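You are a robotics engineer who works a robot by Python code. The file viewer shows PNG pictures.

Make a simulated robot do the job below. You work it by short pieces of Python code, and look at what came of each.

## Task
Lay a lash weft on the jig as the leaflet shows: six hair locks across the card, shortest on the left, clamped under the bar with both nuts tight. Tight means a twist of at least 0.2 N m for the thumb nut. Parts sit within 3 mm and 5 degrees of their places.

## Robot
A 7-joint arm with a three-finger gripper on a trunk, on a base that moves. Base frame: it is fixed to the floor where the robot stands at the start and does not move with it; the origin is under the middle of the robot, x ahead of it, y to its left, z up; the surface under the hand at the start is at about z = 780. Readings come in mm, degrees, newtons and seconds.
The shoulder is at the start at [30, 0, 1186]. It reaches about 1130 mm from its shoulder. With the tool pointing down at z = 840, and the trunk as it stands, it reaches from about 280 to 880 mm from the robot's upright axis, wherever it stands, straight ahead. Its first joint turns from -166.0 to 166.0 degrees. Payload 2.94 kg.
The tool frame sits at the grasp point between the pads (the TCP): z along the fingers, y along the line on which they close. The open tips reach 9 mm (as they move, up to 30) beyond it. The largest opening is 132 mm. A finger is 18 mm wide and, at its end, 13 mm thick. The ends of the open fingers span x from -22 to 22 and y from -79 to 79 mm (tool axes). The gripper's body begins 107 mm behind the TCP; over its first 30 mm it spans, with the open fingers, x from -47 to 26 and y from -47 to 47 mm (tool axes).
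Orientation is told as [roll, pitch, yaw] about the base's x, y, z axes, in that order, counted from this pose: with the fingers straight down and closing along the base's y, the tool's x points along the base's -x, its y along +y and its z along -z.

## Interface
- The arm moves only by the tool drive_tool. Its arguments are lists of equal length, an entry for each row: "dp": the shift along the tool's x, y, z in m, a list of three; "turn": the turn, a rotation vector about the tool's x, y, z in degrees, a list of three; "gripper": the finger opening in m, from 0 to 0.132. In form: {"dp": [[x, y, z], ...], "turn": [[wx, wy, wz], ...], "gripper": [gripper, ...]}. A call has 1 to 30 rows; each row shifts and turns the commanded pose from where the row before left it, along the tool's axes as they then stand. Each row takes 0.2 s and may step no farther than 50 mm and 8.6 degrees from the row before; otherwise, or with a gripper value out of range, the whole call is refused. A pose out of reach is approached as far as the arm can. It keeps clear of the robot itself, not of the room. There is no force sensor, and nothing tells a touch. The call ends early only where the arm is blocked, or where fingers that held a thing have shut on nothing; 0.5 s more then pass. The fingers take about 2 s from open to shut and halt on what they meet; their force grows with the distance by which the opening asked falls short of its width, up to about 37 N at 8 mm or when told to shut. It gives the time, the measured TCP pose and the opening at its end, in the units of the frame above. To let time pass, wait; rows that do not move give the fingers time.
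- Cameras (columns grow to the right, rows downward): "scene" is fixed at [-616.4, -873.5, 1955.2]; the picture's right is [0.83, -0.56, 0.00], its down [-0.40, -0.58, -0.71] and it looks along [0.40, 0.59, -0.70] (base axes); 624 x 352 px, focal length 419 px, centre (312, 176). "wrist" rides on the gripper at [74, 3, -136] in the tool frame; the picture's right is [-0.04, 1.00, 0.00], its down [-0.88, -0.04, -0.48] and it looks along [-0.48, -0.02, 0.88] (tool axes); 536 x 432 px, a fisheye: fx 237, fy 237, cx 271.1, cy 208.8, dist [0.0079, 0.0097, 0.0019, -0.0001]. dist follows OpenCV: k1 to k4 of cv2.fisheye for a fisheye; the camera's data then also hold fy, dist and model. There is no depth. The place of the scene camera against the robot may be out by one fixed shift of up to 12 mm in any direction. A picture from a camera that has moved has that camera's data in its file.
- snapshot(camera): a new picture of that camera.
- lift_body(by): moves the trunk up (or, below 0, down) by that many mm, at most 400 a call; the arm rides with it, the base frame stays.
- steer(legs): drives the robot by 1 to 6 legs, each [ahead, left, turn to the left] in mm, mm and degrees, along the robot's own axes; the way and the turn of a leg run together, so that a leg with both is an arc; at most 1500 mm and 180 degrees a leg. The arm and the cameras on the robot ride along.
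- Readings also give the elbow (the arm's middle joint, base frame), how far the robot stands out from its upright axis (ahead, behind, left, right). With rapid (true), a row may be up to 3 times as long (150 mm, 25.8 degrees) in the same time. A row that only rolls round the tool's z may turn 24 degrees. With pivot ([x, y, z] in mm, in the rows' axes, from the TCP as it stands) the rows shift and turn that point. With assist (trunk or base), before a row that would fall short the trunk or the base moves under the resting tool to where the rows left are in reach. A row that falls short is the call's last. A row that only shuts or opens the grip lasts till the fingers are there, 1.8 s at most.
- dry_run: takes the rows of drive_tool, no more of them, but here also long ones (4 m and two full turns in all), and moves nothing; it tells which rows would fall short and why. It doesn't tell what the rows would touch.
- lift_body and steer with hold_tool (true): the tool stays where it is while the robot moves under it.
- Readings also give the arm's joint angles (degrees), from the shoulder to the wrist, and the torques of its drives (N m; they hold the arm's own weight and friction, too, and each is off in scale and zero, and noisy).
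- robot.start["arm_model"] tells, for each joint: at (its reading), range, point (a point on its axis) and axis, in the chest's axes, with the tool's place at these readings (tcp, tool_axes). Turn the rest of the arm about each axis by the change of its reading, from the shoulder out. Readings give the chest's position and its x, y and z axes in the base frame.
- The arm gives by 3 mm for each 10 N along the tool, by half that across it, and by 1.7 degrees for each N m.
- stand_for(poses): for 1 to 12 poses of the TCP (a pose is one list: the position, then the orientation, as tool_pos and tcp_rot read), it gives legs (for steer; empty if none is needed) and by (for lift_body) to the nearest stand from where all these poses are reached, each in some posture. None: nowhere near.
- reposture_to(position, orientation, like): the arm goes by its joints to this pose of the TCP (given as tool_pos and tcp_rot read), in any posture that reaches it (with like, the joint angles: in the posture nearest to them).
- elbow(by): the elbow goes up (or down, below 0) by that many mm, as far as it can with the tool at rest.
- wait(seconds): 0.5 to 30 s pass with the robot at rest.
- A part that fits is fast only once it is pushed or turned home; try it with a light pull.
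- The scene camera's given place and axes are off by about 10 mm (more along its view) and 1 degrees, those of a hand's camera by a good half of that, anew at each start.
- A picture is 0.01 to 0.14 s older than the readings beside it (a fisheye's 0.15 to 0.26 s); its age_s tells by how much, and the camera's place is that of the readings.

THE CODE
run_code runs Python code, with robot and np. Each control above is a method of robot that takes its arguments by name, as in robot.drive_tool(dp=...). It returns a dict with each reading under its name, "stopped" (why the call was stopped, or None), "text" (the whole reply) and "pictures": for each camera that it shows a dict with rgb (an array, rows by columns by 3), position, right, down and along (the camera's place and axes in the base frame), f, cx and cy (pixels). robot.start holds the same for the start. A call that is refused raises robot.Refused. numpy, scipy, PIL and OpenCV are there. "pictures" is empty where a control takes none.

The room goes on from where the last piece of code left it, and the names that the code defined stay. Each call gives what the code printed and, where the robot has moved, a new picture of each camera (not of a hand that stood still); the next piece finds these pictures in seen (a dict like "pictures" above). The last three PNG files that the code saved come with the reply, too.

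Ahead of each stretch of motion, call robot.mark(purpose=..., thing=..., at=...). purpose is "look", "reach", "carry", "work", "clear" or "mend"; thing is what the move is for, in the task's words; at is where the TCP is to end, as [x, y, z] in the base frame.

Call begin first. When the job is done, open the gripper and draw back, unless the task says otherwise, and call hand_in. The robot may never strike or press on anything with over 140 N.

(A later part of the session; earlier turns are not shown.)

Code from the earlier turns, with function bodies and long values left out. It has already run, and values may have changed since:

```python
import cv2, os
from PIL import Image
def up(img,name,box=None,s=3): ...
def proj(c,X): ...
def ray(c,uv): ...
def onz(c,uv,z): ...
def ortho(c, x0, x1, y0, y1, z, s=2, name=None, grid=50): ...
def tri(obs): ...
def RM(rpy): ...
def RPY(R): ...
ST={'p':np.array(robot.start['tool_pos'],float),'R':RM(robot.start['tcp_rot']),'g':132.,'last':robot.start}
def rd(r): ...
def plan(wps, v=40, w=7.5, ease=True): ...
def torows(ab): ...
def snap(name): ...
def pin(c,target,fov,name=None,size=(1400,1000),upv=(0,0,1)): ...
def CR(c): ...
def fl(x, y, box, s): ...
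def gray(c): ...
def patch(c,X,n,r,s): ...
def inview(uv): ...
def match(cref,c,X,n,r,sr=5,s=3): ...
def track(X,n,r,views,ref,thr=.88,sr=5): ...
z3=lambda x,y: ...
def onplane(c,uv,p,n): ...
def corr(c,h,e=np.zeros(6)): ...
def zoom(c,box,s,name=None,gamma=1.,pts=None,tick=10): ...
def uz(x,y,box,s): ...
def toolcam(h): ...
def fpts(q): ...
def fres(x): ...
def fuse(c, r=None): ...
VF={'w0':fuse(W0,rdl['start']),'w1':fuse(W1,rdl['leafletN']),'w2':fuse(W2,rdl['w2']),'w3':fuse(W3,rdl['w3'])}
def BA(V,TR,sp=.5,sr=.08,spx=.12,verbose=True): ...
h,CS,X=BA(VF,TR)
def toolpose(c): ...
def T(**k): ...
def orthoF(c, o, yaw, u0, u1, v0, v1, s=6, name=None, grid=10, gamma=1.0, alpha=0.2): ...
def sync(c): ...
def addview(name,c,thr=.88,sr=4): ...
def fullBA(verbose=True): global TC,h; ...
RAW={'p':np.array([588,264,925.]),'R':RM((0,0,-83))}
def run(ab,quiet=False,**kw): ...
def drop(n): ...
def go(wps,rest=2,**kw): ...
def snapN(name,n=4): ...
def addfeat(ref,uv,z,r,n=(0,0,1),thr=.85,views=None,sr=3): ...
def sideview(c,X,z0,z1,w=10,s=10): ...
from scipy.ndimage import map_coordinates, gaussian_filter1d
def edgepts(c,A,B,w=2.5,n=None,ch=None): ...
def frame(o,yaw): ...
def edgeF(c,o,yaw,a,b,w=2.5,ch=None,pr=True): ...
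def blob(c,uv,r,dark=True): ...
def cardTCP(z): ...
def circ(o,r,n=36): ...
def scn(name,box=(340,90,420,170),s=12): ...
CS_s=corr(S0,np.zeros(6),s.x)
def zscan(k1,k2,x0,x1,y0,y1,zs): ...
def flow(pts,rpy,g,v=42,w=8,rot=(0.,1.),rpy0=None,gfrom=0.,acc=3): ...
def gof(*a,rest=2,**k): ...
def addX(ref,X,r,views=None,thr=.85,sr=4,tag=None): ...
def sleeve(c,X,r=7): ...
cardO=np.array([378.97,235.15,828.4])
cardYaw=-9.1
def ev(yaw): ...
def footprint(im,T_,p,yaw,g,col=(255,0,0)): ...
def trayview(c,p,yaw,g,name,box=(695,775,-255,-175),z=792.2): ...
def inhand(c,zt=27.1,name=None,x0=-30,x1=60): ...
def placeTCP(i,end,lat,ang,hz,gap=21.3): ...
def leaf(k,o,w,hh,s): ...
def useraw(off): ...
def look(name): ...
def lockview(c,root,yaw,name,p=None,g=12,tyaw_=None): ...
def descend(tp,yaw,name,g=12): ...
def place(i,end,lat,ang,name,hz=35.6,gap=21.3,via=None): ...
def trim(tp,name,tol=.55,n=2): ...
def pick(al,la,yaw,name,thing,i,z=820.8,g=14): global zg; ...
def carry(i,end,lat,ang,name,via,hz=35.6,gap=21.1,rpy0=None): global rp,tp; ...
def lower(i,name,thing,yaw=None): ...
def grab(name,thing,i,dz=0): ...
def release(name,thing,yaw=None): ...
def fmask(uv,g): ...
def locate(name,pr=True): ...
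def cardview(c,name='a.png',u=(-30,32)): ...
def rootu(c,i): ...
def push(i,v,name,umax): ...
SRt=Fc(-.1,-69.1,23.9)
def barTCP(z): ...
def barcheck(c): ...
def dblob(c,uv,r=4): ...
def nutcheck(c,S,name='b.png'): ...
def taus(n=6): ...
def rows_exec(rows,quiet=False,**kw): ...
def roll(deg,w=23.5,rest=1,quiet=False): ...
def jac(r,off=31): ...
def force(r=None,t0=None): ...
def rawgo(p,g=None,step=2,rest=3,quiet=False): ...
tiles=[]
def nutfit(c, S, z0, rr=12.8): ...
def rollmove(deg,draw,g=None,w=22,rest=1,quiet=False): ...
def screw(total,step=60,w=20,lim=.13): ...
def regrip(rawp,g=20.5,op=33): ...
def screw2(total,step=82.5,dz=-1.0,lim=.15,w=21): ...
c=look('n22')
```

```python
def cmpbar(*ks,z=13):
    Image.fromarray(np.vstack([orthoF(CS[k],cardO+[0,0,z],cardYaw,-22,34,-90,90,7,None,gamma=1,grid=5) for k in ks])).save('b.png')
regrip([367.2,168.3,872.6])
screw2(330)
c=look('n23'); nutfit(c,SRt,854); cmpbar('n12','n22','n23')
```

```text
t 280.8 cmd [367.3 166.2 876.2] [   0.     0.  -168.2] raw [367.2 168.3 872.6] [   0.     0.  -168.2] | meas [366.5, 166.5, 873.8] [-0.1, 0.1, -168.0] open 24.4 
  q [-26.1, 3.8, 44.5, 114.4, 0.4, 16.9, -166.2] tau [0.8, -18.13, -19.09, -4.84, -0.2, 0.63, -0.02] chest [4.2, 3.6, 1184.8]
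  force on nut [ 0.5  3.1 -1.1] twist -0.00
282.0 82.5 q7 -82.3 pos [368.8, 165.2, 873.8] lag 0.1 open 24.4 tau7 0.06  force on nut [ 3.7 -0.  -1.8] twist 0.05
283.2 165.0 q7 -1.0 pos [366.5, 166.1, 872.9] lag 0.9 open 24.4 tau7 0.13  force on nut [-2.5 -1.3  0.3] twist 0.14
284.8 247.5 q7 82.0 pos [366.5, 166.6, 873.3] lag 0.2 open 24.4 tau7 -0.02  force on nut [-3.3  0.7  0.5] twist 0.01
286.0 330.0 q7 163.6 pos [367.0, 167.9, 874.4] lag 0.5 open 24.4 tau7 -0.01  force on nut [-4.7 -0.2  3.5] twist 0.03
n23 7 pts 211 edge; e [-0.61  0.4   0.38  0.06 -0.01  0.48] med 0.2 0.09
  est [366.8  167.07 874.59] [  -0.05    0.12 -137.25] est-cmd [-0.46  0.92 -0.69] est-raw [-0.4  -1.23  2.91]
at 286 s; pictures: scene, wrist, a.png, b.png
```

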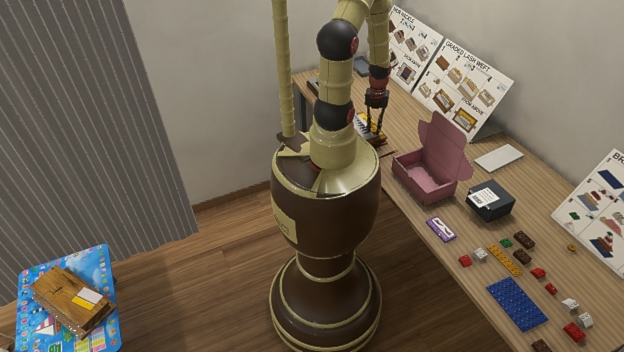

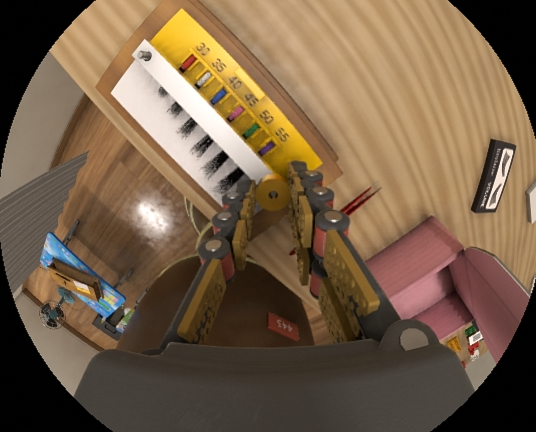

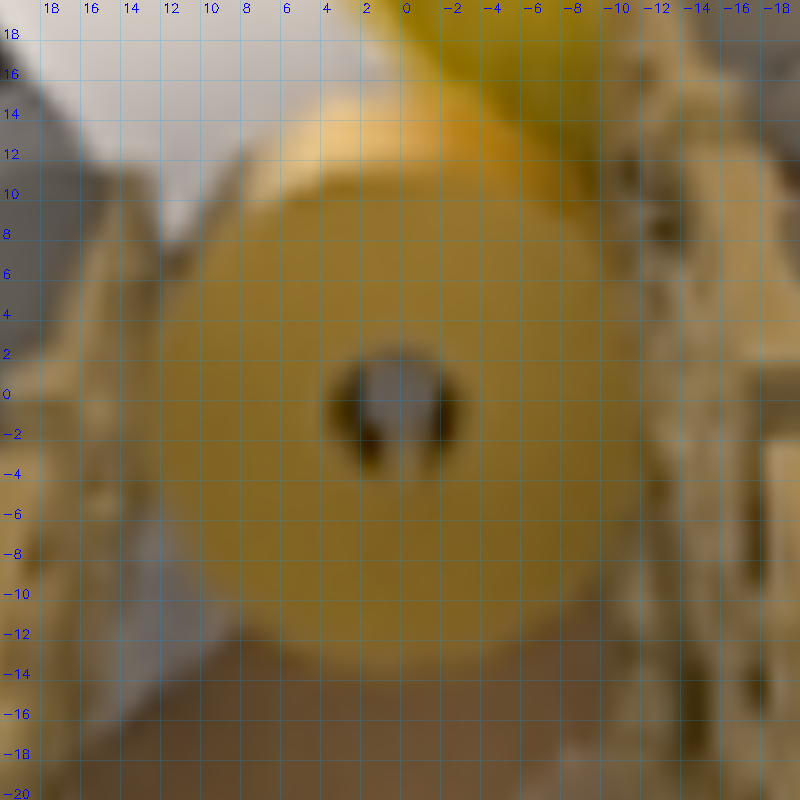

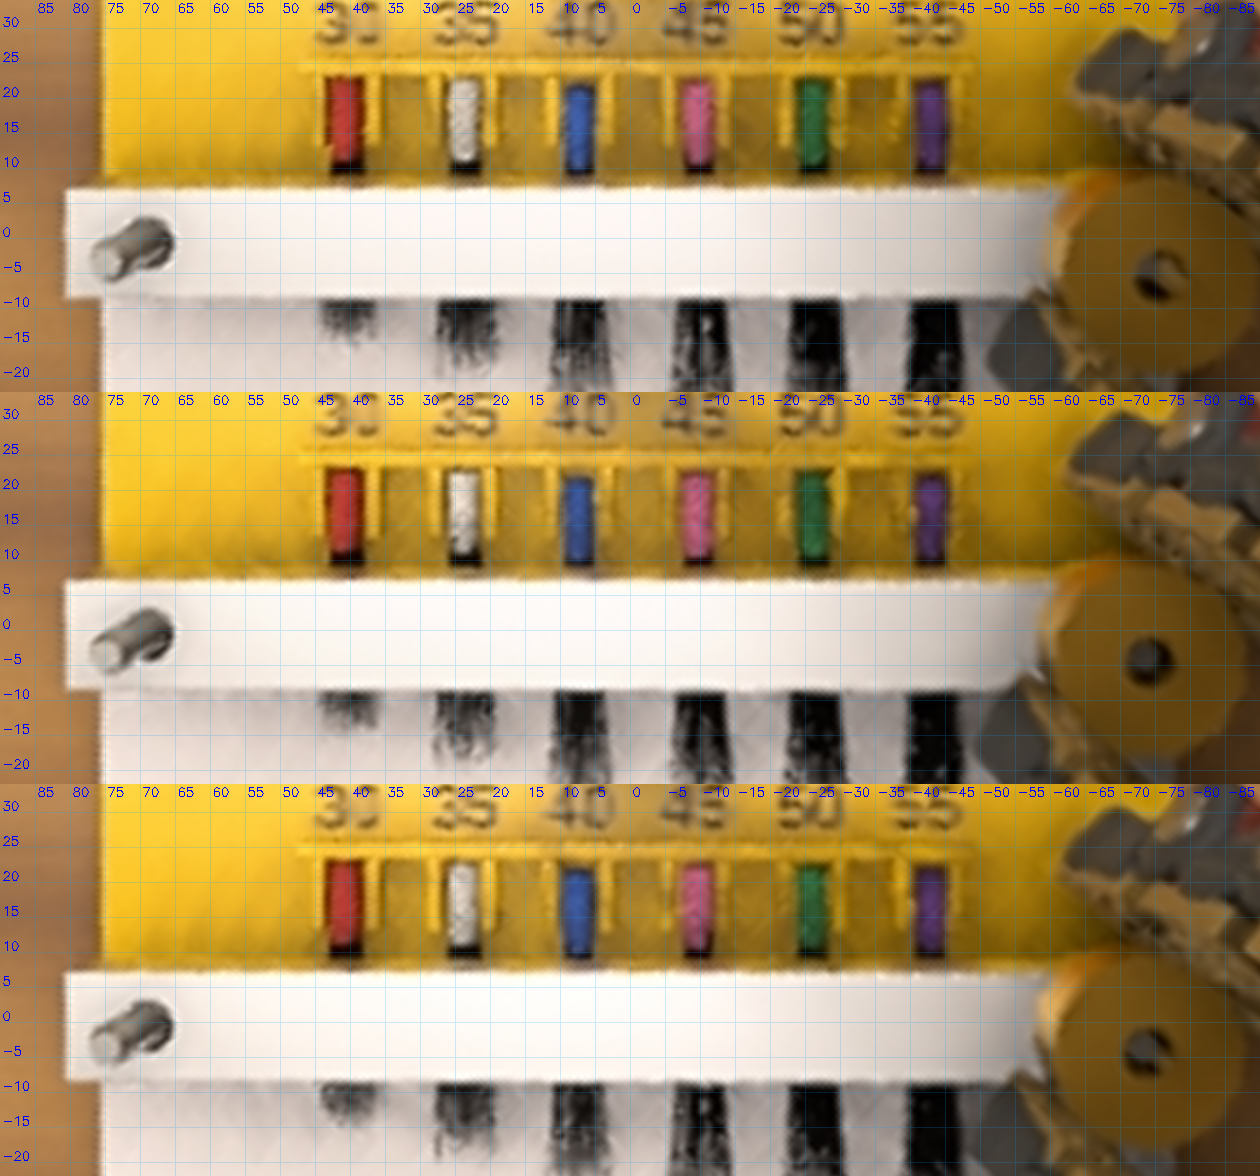

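```python
def nutang(c,S,z,show=None):
    # rim radius against world angle; 12-fold phase
    th=np.radians(np.arange(0,360,2.)); rs=np.arange(10.5,15,.05)
    X=np.stack([S[0]+rs[None]*np.cos(th)[:,None],S[1]+rs[None]*np.sin(th)[:,None],np.full((len(th),len(rs)),z)],-1)
    uv=proj(c,X); img=np.asarray(c.get('rgbf',c['rgb']),float)
    P=np.stack([map_coordinates(img[...,k],[uv[...,1],uv[...,0]],order=3) for k in range(3)],-1)
    G=np.linalg.norm(gaussian_filter1d(P,5,axis=1,order=1),axis=2); r=rs[G.argmax(1)]; w=np.minimum(G.max(1),np.median(G.max(1)))
    best=[]
    for n in (12,16,18,20,24):
        A=np.c_[np.ones_like(th),np.cos(th),np.sin(th),np.cos(2*th),np.sin(2*th),np.cos(3*th),np.sin(3*th),np.cos(n*th),np.sin(n*th)]; ww=w.copy()
        for it in range(12):
            x=np.linalg.lstsq(A*ww[:,None],r*ww,rcond=None)[0]; e=r-A@x; ww=w/np.sqrt(1+(e/.15)**2)
        best.append((n,round(float(np.hypot(*x[-2:])),3),round(float(np.degrees(np.arctan2(x[-1],x[-2]))/n%(360/n)),1)))
    print(c['name'],'R %.2f centre'%x[0],x[1:3].round(2),best)
    return best[0][2]
for k,z in (('n14',859.3),('n15',859.3),('n16',859.3),('n17',858.8),('n18',858.4),('n19',858.4),('n21',856.9),('n22',856.1),('n23',855.6)): nutang(CS[k],SRt,z)
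go([(ST['p'],None,33)],rest=0,quiet=True)
rollmove(-210,np.array([367.0,168.3,872.0])-RAW['p'],w=23.8,rest=0,quiet=True)
go([(ST['p'],None,20.5)],rest=1); force()
c=look('n24'); nutfit(c,SRt,855.5); nutang(c,SRt,855.5)
```

```text
n14 R 12.49 centre [-0.04 -0.14] [(12, 0.181, 23.6), (16, 0.006, 1.0), (18, 0.045, 14.2), (20, 0.067, 6.0), (24, 0.091, 9.7)]
n15 R 12.55 centre [-0.01  0.32] [(12, 0.114, 25.0), (16, 0.024, 1.9), (18, 0.02, 14.6), (20, 0.05, 8.6), (24, 0.014, 4.4)]
n16 R 12.76 centre [0.1  0.04] [(12, 0.2, 26.3), (16, 0.161, 10.7), (18, 0.09, 12.2), (20, 0.107, 16.7), (24, 0.096, 13.3)]
n17 R 13.28 centre [0.88 0.3 ] [(12, 0.117, 23.6), (16, 0.05, 10.0), (18, 0.063, 17.5), (20, 0.031, 14.9), (24, 0.013, 1.3)]
n18 R 13.10 centre [ 0.22 -0.04] [(12, 0.216, 1.8), (16, 0.186, 4.3), (18, 0.096, 0.9), (20, 0.054, 14.1), (24, 0.013, 4.5)]
n19 R 13.09 centre [ 0.14 -0.03] [(12, 0.222, 2.1), (16, 0.087, 2.9), (18, 0.052, 2.9), (20, 0.072, 0.2), (24, 0.032, 3.5)]
n21 R 12.75 centre [ 0.14 -0.12] [(12, 0.197, 3.6), (16, 0.064, 2.1), (18, 0.058, 14.2), (20, 0.034, 16.1), (24, 0.093, 2.8)]
n22 R 12.82 centre [0.07 0.11] [(12, 0.3, 6.7), (16, 0.254, 18.5), (18, 0.141, 1.7), (20, 0.084, 3.1), (24, 0.07, 14.0)]
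n23 R 12.93 centre [-0.29 -0.01] [(12, 0.161, 5.3), (16, 0.087, 21.1), (18, 0.109, 19.2), (20, 0.067, 1.3), (24, 0.138, 0.4)]
t 290.5 cmd [366.6 167.1 874.9] [ 0.   0.  71.8] raw [367.  168.3 872. ] [ 0.   0.  71.8] | meas [369.7, 167.3, 873.2] [0.0, -0.2, 72.4] open 24.3 
  q [-26.0, 4.0, 44.4, 114.6, 0.8, 16.5, -47.1] tau [-1.21, -17.37, -18.75, -5.2, -0.57, 0.61, 0.34] chest [3.4, 3.3, 1183.6]
  force on nut [0.2 2.8 0. ] twist 0.15
n24 66 pts 69 edge; e [-1.05  1.33 -0.61 -0.11  0.09 -0.28] med 0.15 0.21
  est [368.08 168.26 872.36] [ 0.04 -0.12 72.12] est-cmd [ 1.48  1.19 -2.55] est-raw [ 1.08 -0.04  0.36]
n24 R 12.51 centre [-0.4  -0.06] [(12, 0.079, 27.4), (16, 0.029, 12.5), (18, 0.043, 8.9), (20, 0.027, 16.7), (24, 0.011, 0.5)]
at 290 s; pictures: scene, wrist, a.png
```

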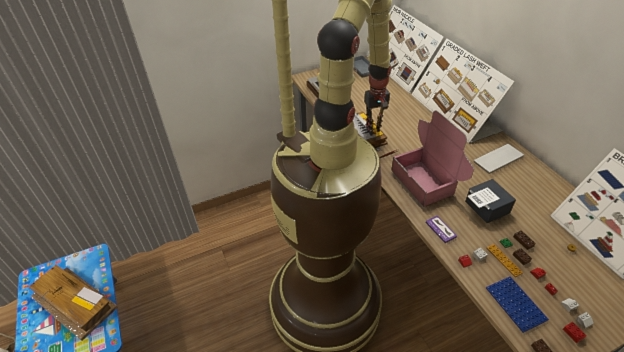

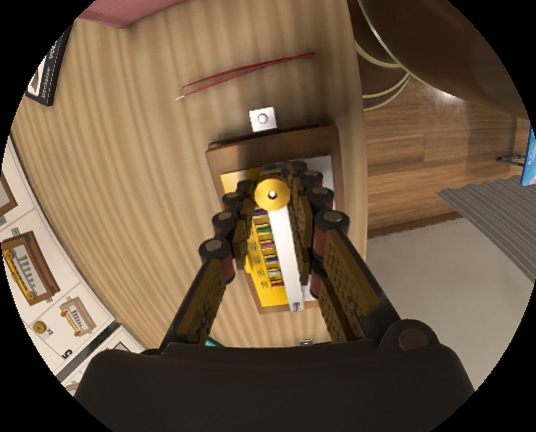

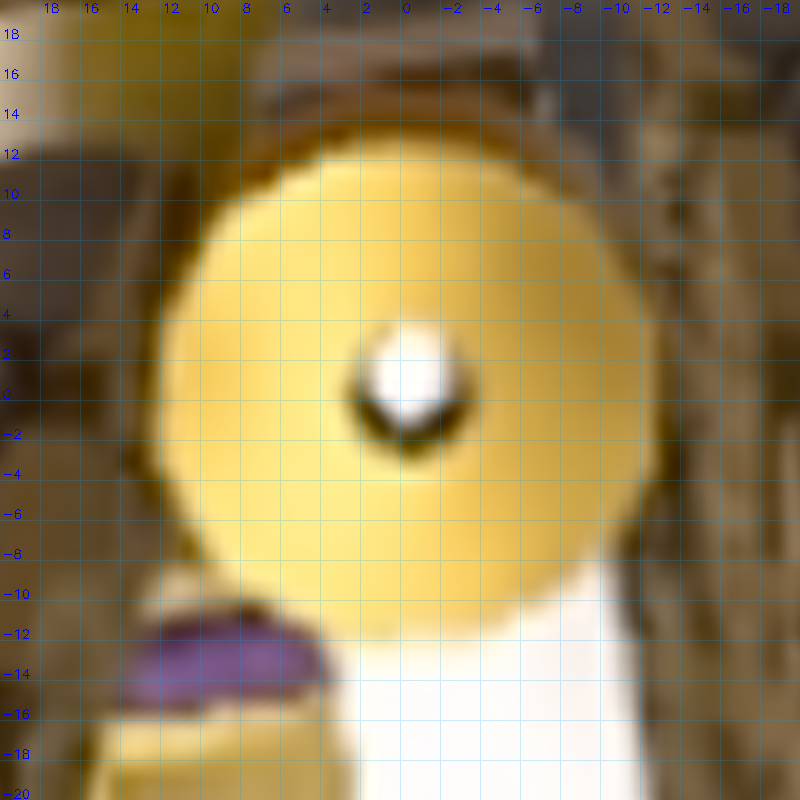

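```python
def nudge(d,n=2,rest=0):
    r=rows_exec(dict(dp=[[0,0,0]]*(n+rest),turn=[[0,0,d/n]]*n+[[0,0,0]]*rest,gripper=[ST['g']/1000]*(n+rest)),True)
    lag=(r['tcp_rot'][2]-RPY(RAW['R'])[2]+180)%360-180
    print(r['time'],'yaw %.1f'%RPY(RAW['R'])[2],'pos',r['tool_pos'],'lag %.1f'%lag,'open',r['opening'],'tau',r['joint torques']); return r
for i in range(3):
    r=nudge(2.5)
    if r['joint torques'][6]>.55: break
c=look('n25'); nutfit(c,SRt,855.5); nutang(c,SRt,855.5)
```

```text
291.1 yaw 69.3 pos [369.6, 166.9, 873.0] lag 0.6 open 23.8 tau [-0.18, -18.94, -19.86, -6.39, 0.13, -0.32, 0.02]
291.8 yaw 66.8 pos [367.0, 166.0, 872.1] lag 0.7 open 23.8 tau [-0.6, -19.47, -21.96, -7.74, 0.03, -0.31, 0.11]
292.5 yaw 64.3 pos [366.8, 165.8, 872.1] lag 1.0 open 23.8 tau [-0.4, -18.58, -21.69, -8.19, 0.23, -0.44, 0.15]
n25 5 pts 73 edge; e [ 0.76  1.89 -1.85 -0.05 -0.    0.14] med 2.66 0.28
  est [367.49 167.77 870.68] [ 0.05  0.23 65.36] est-cmd [-0.59 -0.49 -1.68] est-raw [ 0.49 -0.53 -1.32]
n25 R 12.34 centre [-0.94 -0.02] [(12, 0.11, 24.2), (16, 0.035, 2.9), (18, 0.046, 15.7), (20, 0.057, 12.1), (24, 0.046, 4.2)]
at 292 s; pictures: scene, wrist, a.png
```

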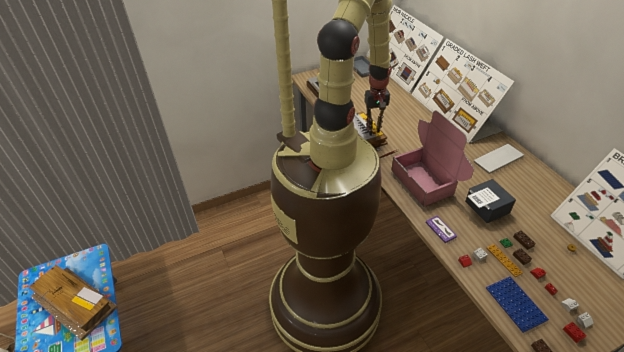

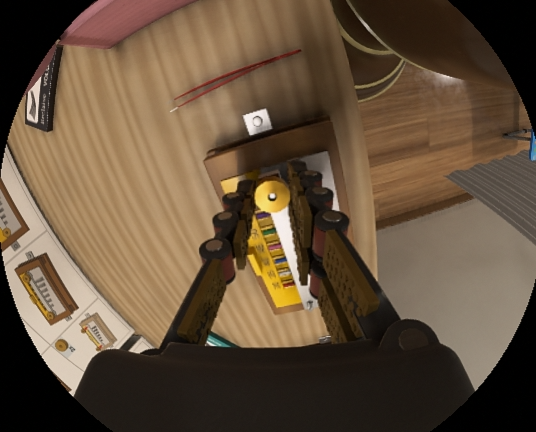

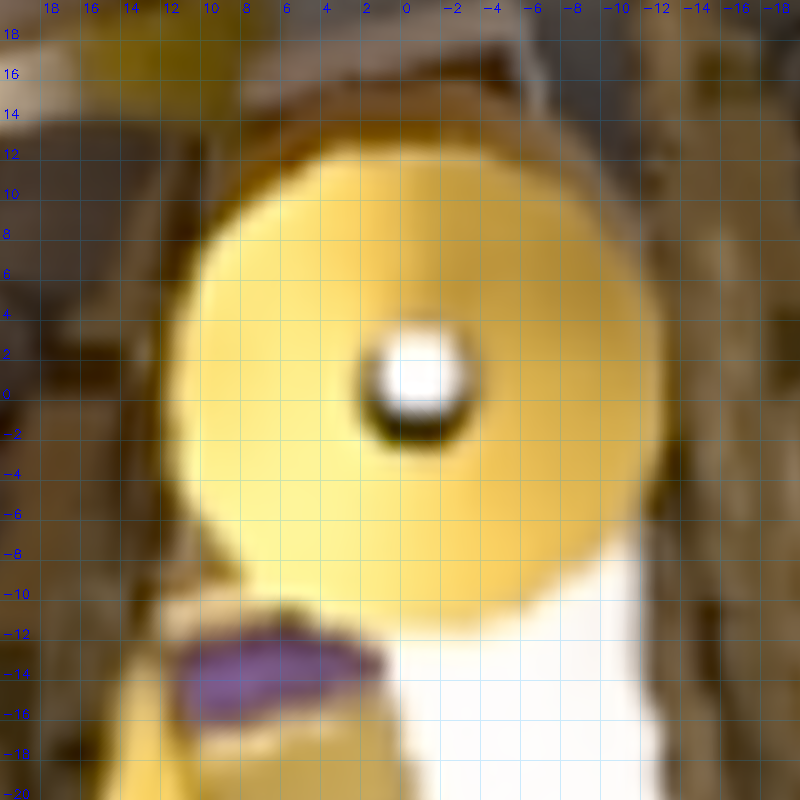

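```python
go([(ST['p'],None,14)],rest=2); force()
c=look('n26'); nutfit(c,SRt,855.5); nutang(c,SRt,855.5); nutcheck(c,SRt)
```

```text
t 293.6 cmd [367.5 167.8 870.7] [ 0.   0.  64.3] raw [367.  168.3 872. ] [ 0.   0.  64.3] | meas [366.7, 165.7, 872.0] [0.1, 0.1, 64.9] open 23.8 
  q [-26.0, 4.2, 44.3, 114.5, 0.4, 16.8, -39.2] tau [-1.01, -19.38, -22.35, -9.09, 0.12, -0.84, 0.2] chest [2.7, 2.6, 1183.6]
  force on nut [-2.8 -2.5 -2. ] twist 0.16
n26 44 pts 76 edge; e [ 0.54  1.48 -0.03 -0.06 -0.06 -0.26] med 0.21 0.18
  est [367.61 167.02 872.42] [ 0.08  0.05 64.61] est-cmd [ 0.12 -0.76  1.74] est-raw [ 0.61 -1.28  0.42]
n26 R 12.53 centre [-0.3   0.18] [(12, 0.149, 26.4), (16, 0.021, 4.9), (18, 0.013, 11.8), (20, 0.082, 16.3), (24, 0.026, 6.0)]
nut bottom - stud tip [ -0.38   0.07 -12.88]
at 294 s; pictures: scene, wrist, a.png, b.png
```

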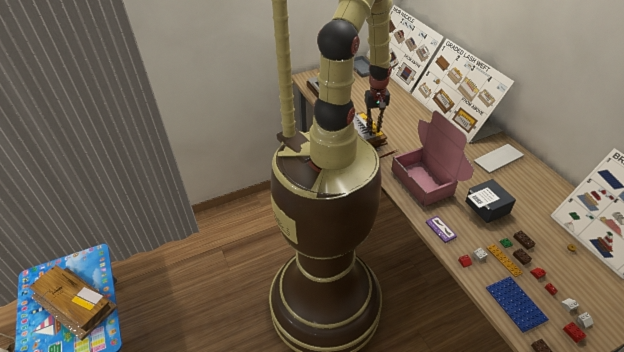

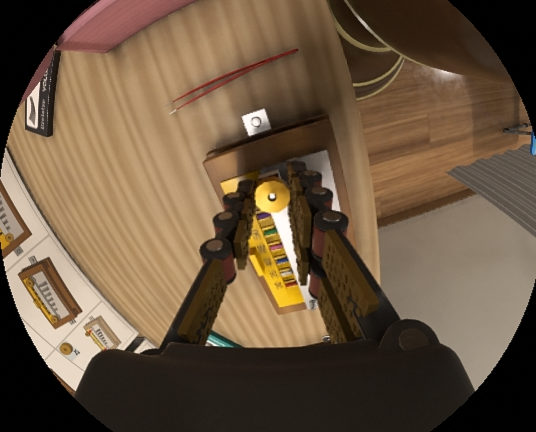

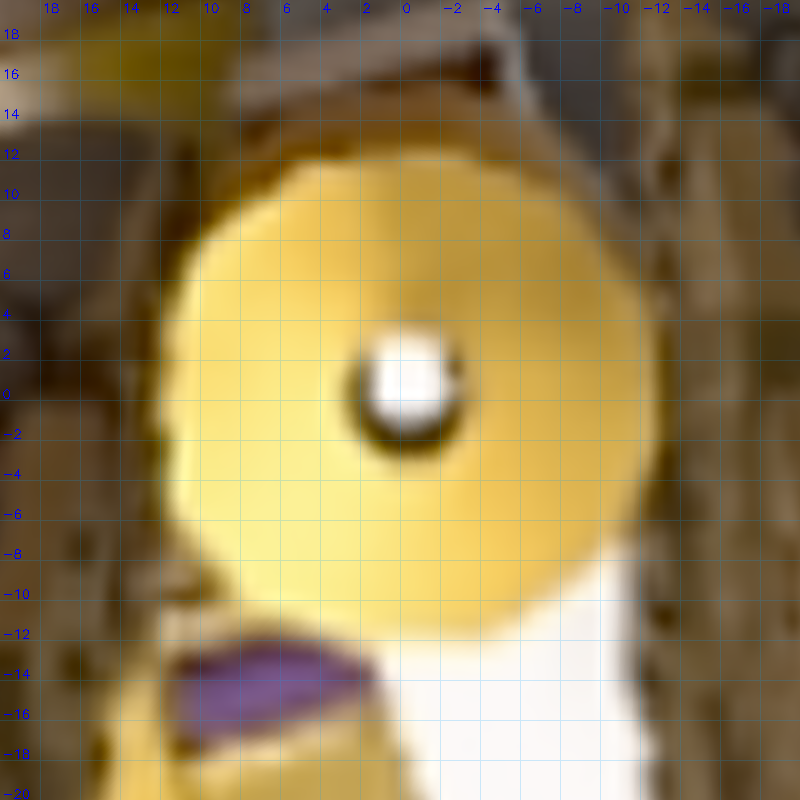

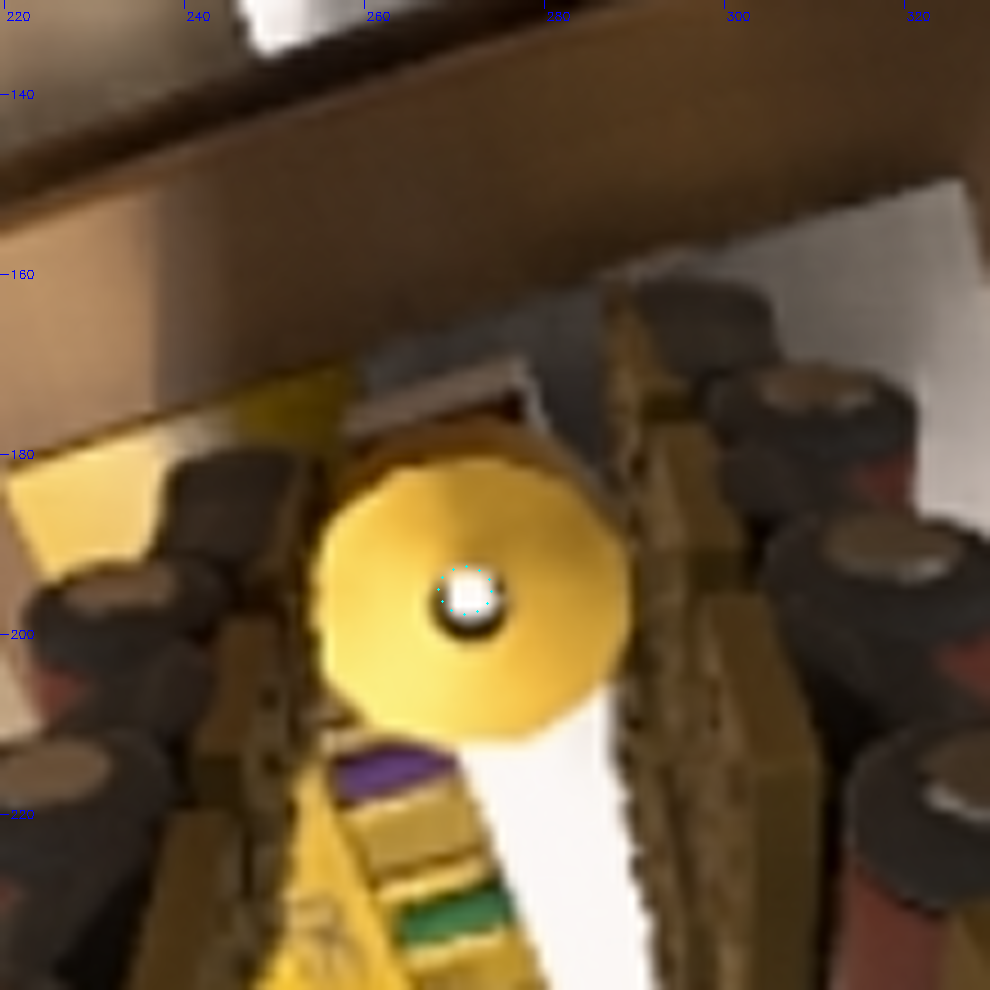

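```python
for i in range(6):
    r=nudge(3,n=1,rest=1)
    if r['joint torques'][6]>.42: break
c=look('n27'); nutfit(c,SRt,855.5); nutang(c,SRt,855.5); nutcheck(c,SRt)
```

```text
294.3 yaw 61.3 pos [366.7, 165.9, 872.0] lag 1.0 open 23.8 tau [-0.79, -19.32, -22.15, -9.1, 0.37, -1.05, 0.4]
294.8 yaw 58.3 pos [366.6, 165.9, 872.0] lag 1.3 open 23.8 tau [-0.25, -19.76, -22.23, -8.8, 0.66, -1.15, 0.41]
295.2 yaw 55.3 pos [366.5, 165.8, 872.0] lag 1.5 open 23.8 tau [-0.06, -19.26, -21.27, -7.92, 0.49, -0.71, 0.5]
n27 2 pts 79 edge; e [-0.06  1.56 -1.67 -0.03  0.01  0.21] med 0.44 0.57
  est [366.54 167.07 870.37] [-0.   -0.09 57.02] est-cmd [-1.07  0.05 -2.05] est-raw [-0.46 -1.23 -1.63]
n27 R 12.42 centre [-1.68 -0.42] [(12, 0.042, 20.1), (16, 0.09, 7.7), (18, 0.04, 3.8), (20, 0.062, 17.3), (24, 0.023, 5.0)]
nut bottom - stud tip [ -1.37   0.18 -14.93]
at 295 s; pictures: scene, wrist, a.png, b.png
```

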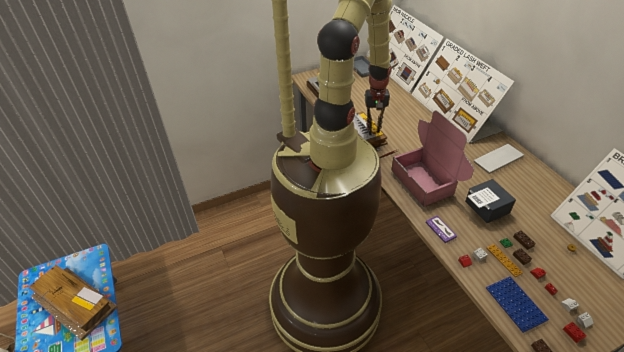

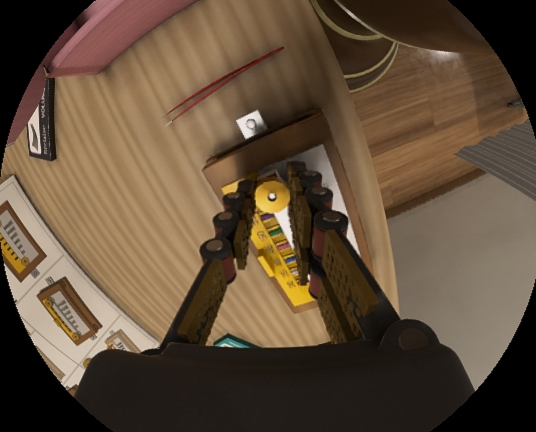

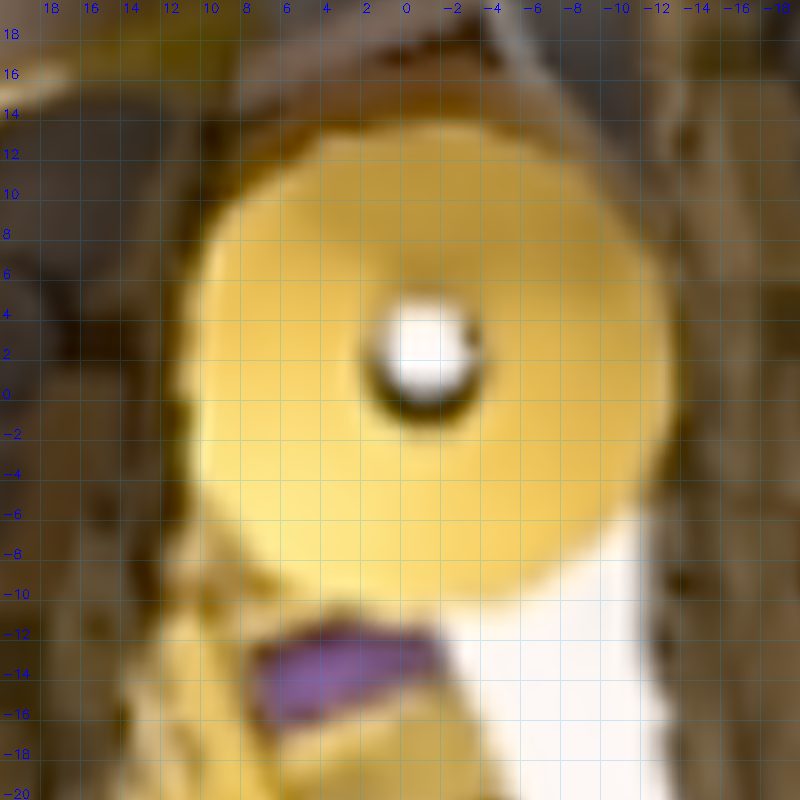

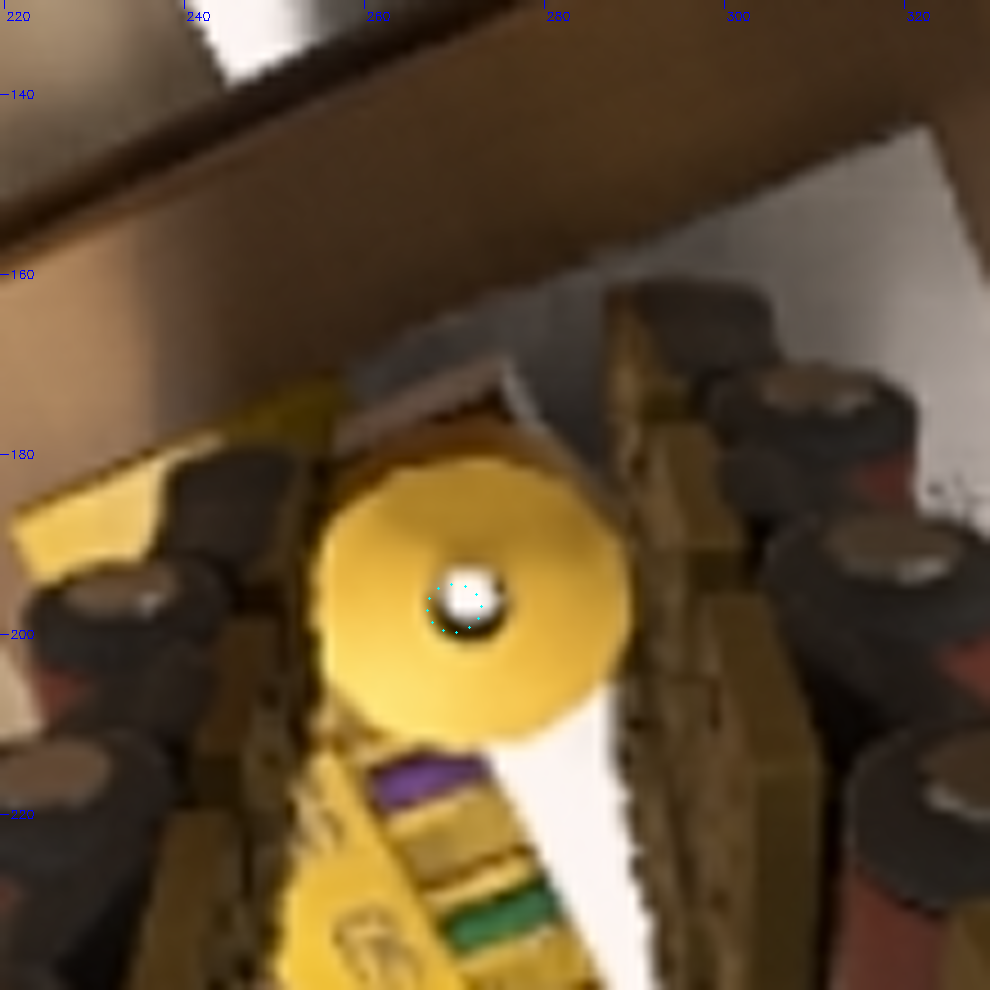

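```python
c=look('n28'); nutang(c,SRt,855.5)
print(onz(CS_s,np.array([571.5,246.5]),793),onz(CS['w2'],np.array([103.5,309.7]),789))
N2=np.array([555,-645,793.])
out=[]
for k,cc in CS.items():
    uv=proj(cc,N2); d=np.linalg.norm(cc['position']-N2)
    if 20<uv[0]<516 and 20<uv[1]<345 and np.linalg.norm(uv-[271,209])<268 and not fmask(uv[None],VF[k]['rd']['opening'] if k in VF else 132)[0]: out.append((d,k,uv.round(0)))
out.sort(key=lambda x:x[0])
print([(round(o[0]),o[1]) for o in out])
tiles=[]
sel=out[:12]+[o for o in out[12:] if o[1] in('w0','w1','w2','b0','b1','p6','n1','n0','n10','n21','n2','n17')]
for d,k,uv in sel[:24]:
    u,v=int(uv[0]),int(uv[1]); im=zoom(CS[k],(u-15,v-15,u+15,v+15),8,None,.8,proj(CS[k],N2),tick=10); cv2.putText(im,k,(150,230),0,.6,(255,0,0),2); tiles.append(im)
while len(tiles)%6: tiles.append(np.zeros_like(tiles[0]))
Image.fromarray(np.vstack([np.hstack(tiles[i:i+6]) for i in range(0,len(tiles),6)])).save('a.png')
d=scn('c.png',(444,110,624,310),5)
```

```text
n28 2 pts 79 edge; e [-0.06  1.57 -1.71 -0.04  0.01  0.21] med 0.43 0.51
  est [366.53 167.08 870.33] [-0.   -0.09 57.02] est-cmd [-0.    0.01 -0.04] est-raw [-0.47 -1.22 -1.67]
n28 R 12.41 centre [-1.68 -0.43] [(12, 0.036, 20.5), (16, 0.081, 7.8), (18, 0.039, 3.9), (20, 0.057, 17.3), (24, 0.019, 4.9)]
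[ 538.88152636 -647.66169506  793.        ] [ 547.69475989 -633.15747931  789.        ]
Traceback (most recent call last):
  File "code129", line 7, in <module>
    if 20<uv[0]<516 and 20<uv[1]<345 and np.linalg.norm(uv-[271,209])<268 and not fmask(uv[None],VF[k]['rd']['opening'] if k in VF else 132)[0]: out.append((d,k,uv.round(0)))
                                                                                                 ~~~~~^^^^^^
KeyError: 'rd'
at 295 s; pictures: none, as the robot has not moved
```

```python
N2=np.array([548,-638,793.])
out=[]
for k,cc in CS.items():
    uv=proj(cc,N2); d=np.linalg.norm(cc['position']-N2)
    g=VF.get(k,{}).get('rd',{}).get('opening',132)
    if 16<uv[0]<520 and 20<uv[1]<345 and np.linalg.norm(uv-[271,209])<268 and not fmask(uv[None],g)[0]: out.append((d,k,uv.round(0)))
out.sort(key=lambda x:x[0])
print([(round(o[0]),o[1]) for o in out])
tiles=[]
sel=out[:15]+[o for o in out[15:] if o[1] in('w0','w1','w2','b0','b1','p6','n1','n0','n10','n21','n2','n17')]
for d,k,uv in sel[:24]:
    u,v=int(uv[0]),int(uv[1]); im=zoom(CS[k],(u-15,v-15,u+15,v+15),8,None,.8,proj(CS[k],N2),tick=10); cv2.putText(im,k,(150,230),0,.6,(255,0,0),2); tiles.append(im)
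while len(tiles)%6: tiles.append(np.zeros_like(tiles[0]))
Image.fromarray(np.vstack([np.hstack(tiles[i:i+6]) for i in range(0,len(tiles),6)])).save('a.png')
d=scn('c.png',(444,110,624,310),5)
```

```text
[(486, 'blued'), (486, 'blueg'), (488, 'l11'), (494, 'blueh'), (705, 'w0'), (886, 'n13'), (886, 'n12'), (886, 'n14'), (887, 'n22'), (887, 'n20'), (887, 'n23'), (888, 'n11'), (888, 'n9'), (890, 'n10'), (890, 'n18'), (890, 'n19'), (946, 'pbr')]
at 295 s; pictures: a.png, c.png
```

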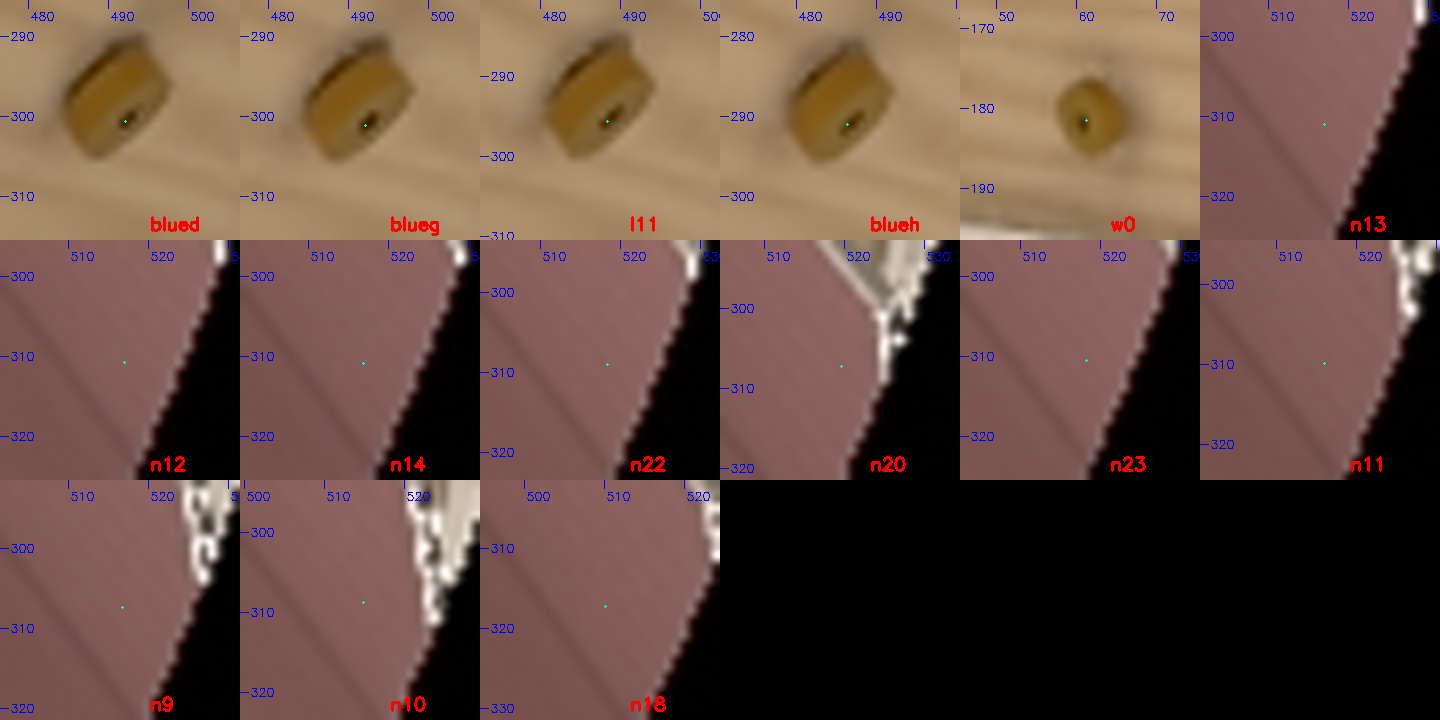

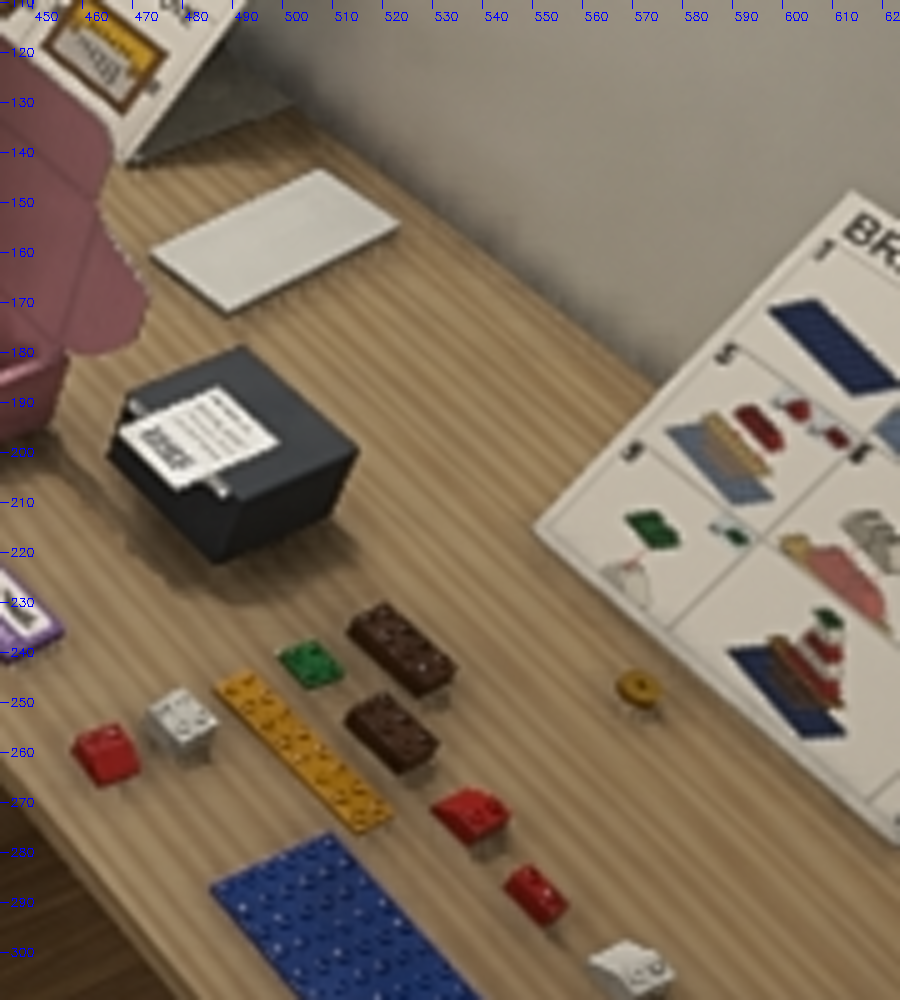

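```python
N2=T(blued=(492.3,300.5),l11=(488.6,295.3),blueh=(487,291),w0=(60.8,181.7))
zoom(CS['w0'],(0,60,300,380),4,'a.png',.9,None,tick=20)
zoom(CS['w2'],(20,200,220,400),5,'b.png',.9,None,tick=20)
for nm,uv,z in (('leaflet corner',(550,215.5),779),('leaflet base',(622,277),779),('printer bottom',(486.5,222),779),('printer bottom2',(509,213),779)): print(nm,onz(CS_s,np.array(uv,float),z).round())
```

```text
[ 547.9 -640.2  792.4] [[0.3, -0.0], [0.2, 0.2], [-0.1, -0.1], [0.2, -0.2]]
leaflet corner [ 617. -522.  779.]
leaflet base [ 573. -804.  779.]
printer bottom [ 407. -411.  779.]
printer bottom2 [ 508. -430.  779.]
at 295 s; pictures: a.png, b.png
```

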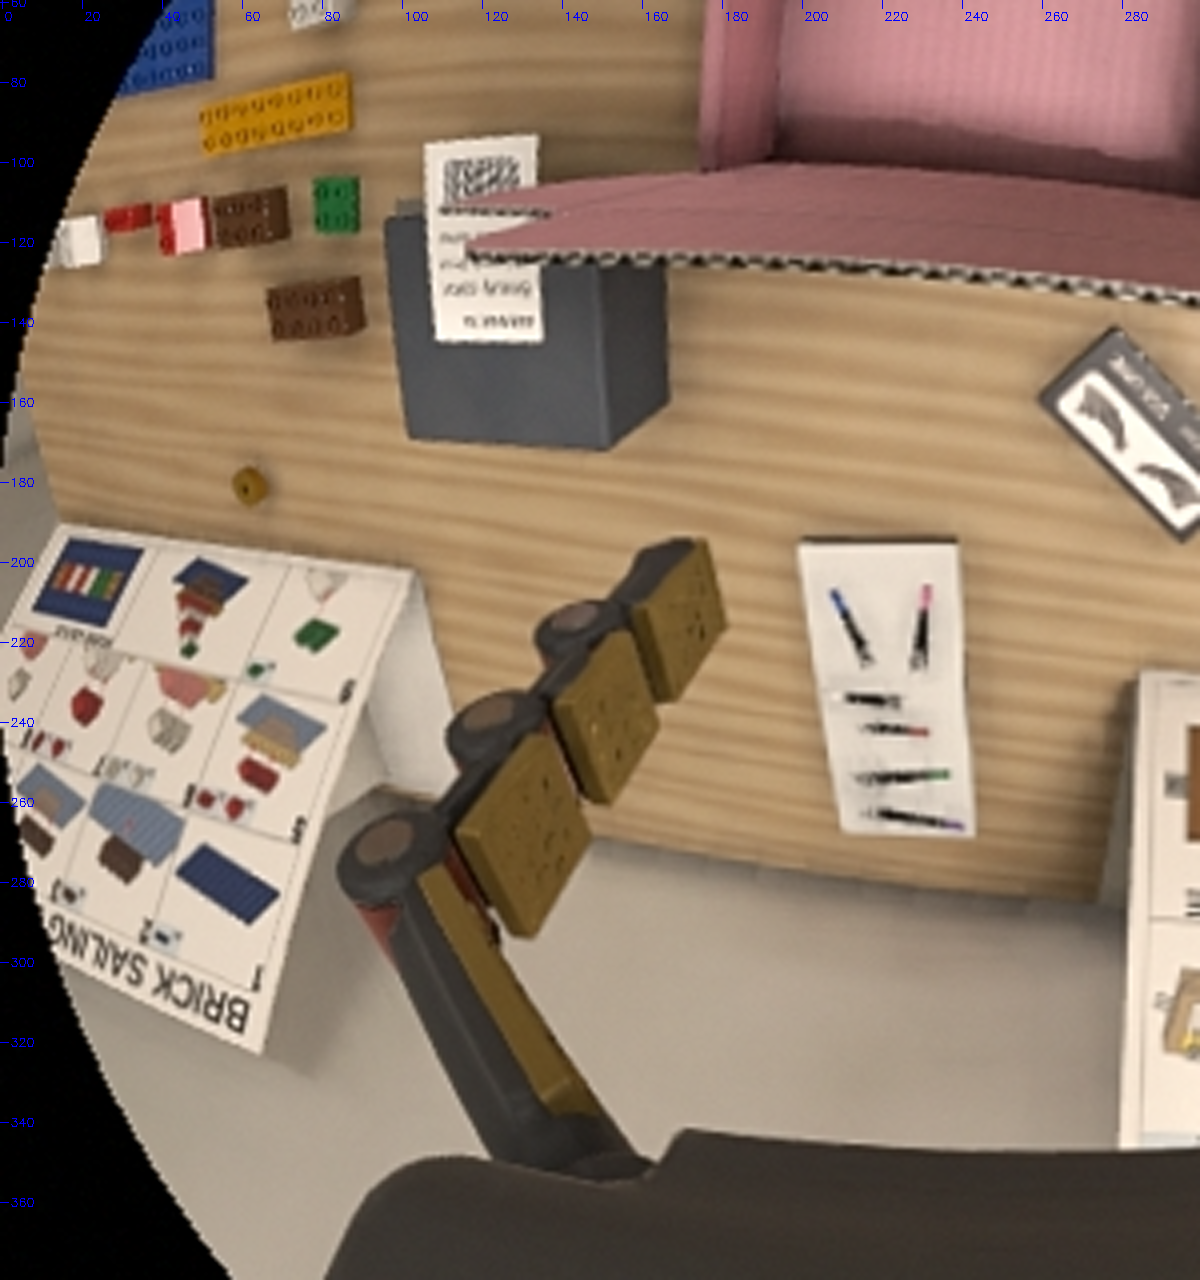

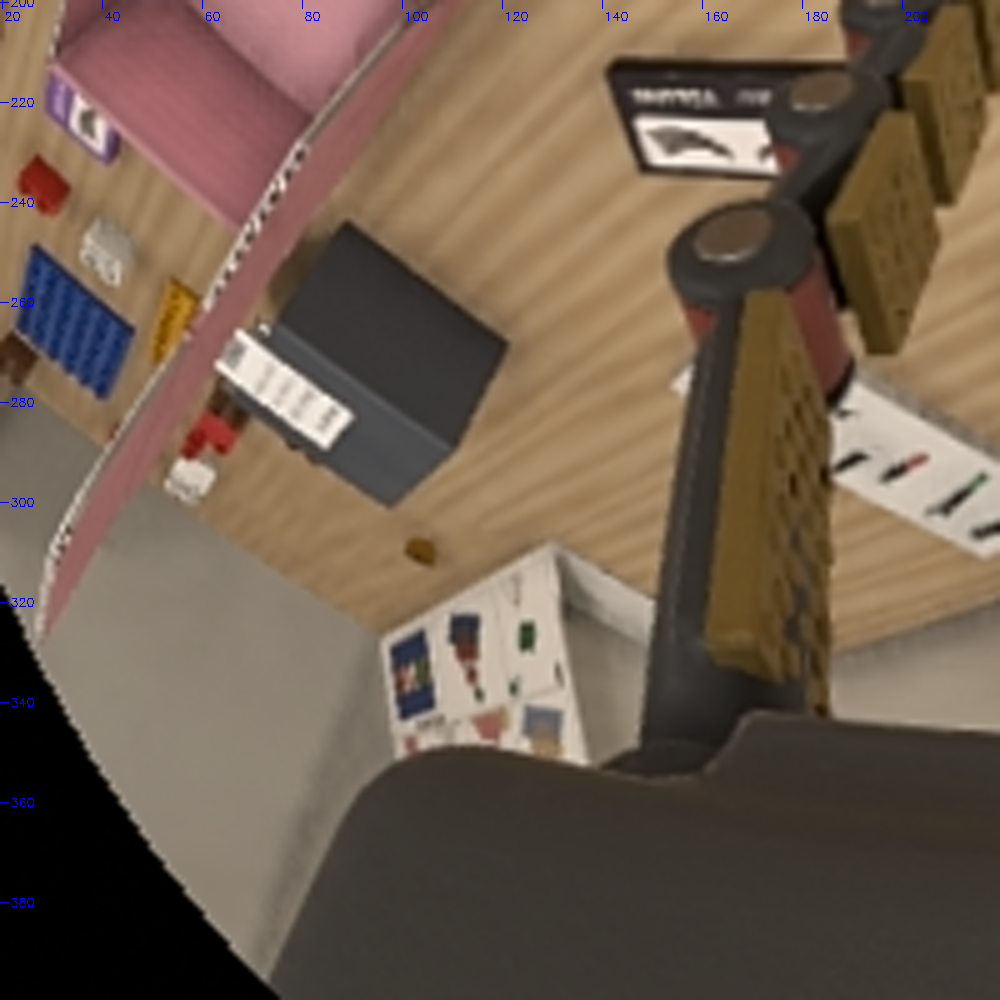

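```python
CS['scene_']=CS_s
print('printer top'); T(w0=(151.5,171.5),w2=(110.5,289)); T(w0=(101.5,168.5),w2=(97.5,300.5))
print('leaflet corner'); T(w0=(103,202),w2=(129.5,308.3))
print('leaflet top'); T(w0=(65.5,322.5),scene_=(614,147.5))
print('right flap'); T(w0=(109,112),scene_=(463,150))
del CS['scene_']
useraw((0.5,-1,1.5)); p=ST['p'].copy()
way=[p+[0,0,50],[560,175,935],[628,-60,930],[610,-350,925],[552,-600,905],np.r_[N2[:2]+[1,1],852]]
ab=flow(way,[0,0,81],48,v=46,w=8,gfrom=.05); print(len(ab))
P=np.array([a[0] for a in ab]); print(P.round().astype(int).tolist())
sub=ab[1::2]+[ab[-1],(np.r_[N2[:2],810],ab[-1][1],48)]
print(robot.dry_run(**torows(sub))['text'])
```

```text
printer top
[ 534.3 -312.7  847.6] [[0.0, -0.2], [0.1, 0.1]]
[ 516.4 -429.3  847.3] [[0.0, -0.1], [0.0, 0.1]]
leaflet corner
[ 621.1 -520.3  779.9] [[-0.0, 0.3], [-0.1, -0.2]]
leaflet top
[ 774.3 -544.2 1037.3] [[0.0, -0.0], [0.0, -0.0]]
right flap
[ 408.5 -248.  1007.4] [[5.1, -8.1], [2.8, -0.8]]
26
[[367, 167, 884], [373, 168, 908], [410, 169, 923], [454, 171, 929], [498, 168, 931], [538, 150, 933], [568, 117, 933], [588, 77, 933], [600, 34, 932], [610, -10, 931], [616, -54, 930], [620, -98, 929], [621, -143, 929], [620, -188, 928], [617, -232, 927], [613, -277, 926], [608, -321, 924], [602, -365, 922], [595, -409, 920], [586, -453, 917], [576, -496, 913], [566, -540, 908], [557, -582, 898], [551, -617, 880], [549, -633, 860], [549, -639, 852]]
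every row is in reach
at 295 s; pictures: scene, wrist
```

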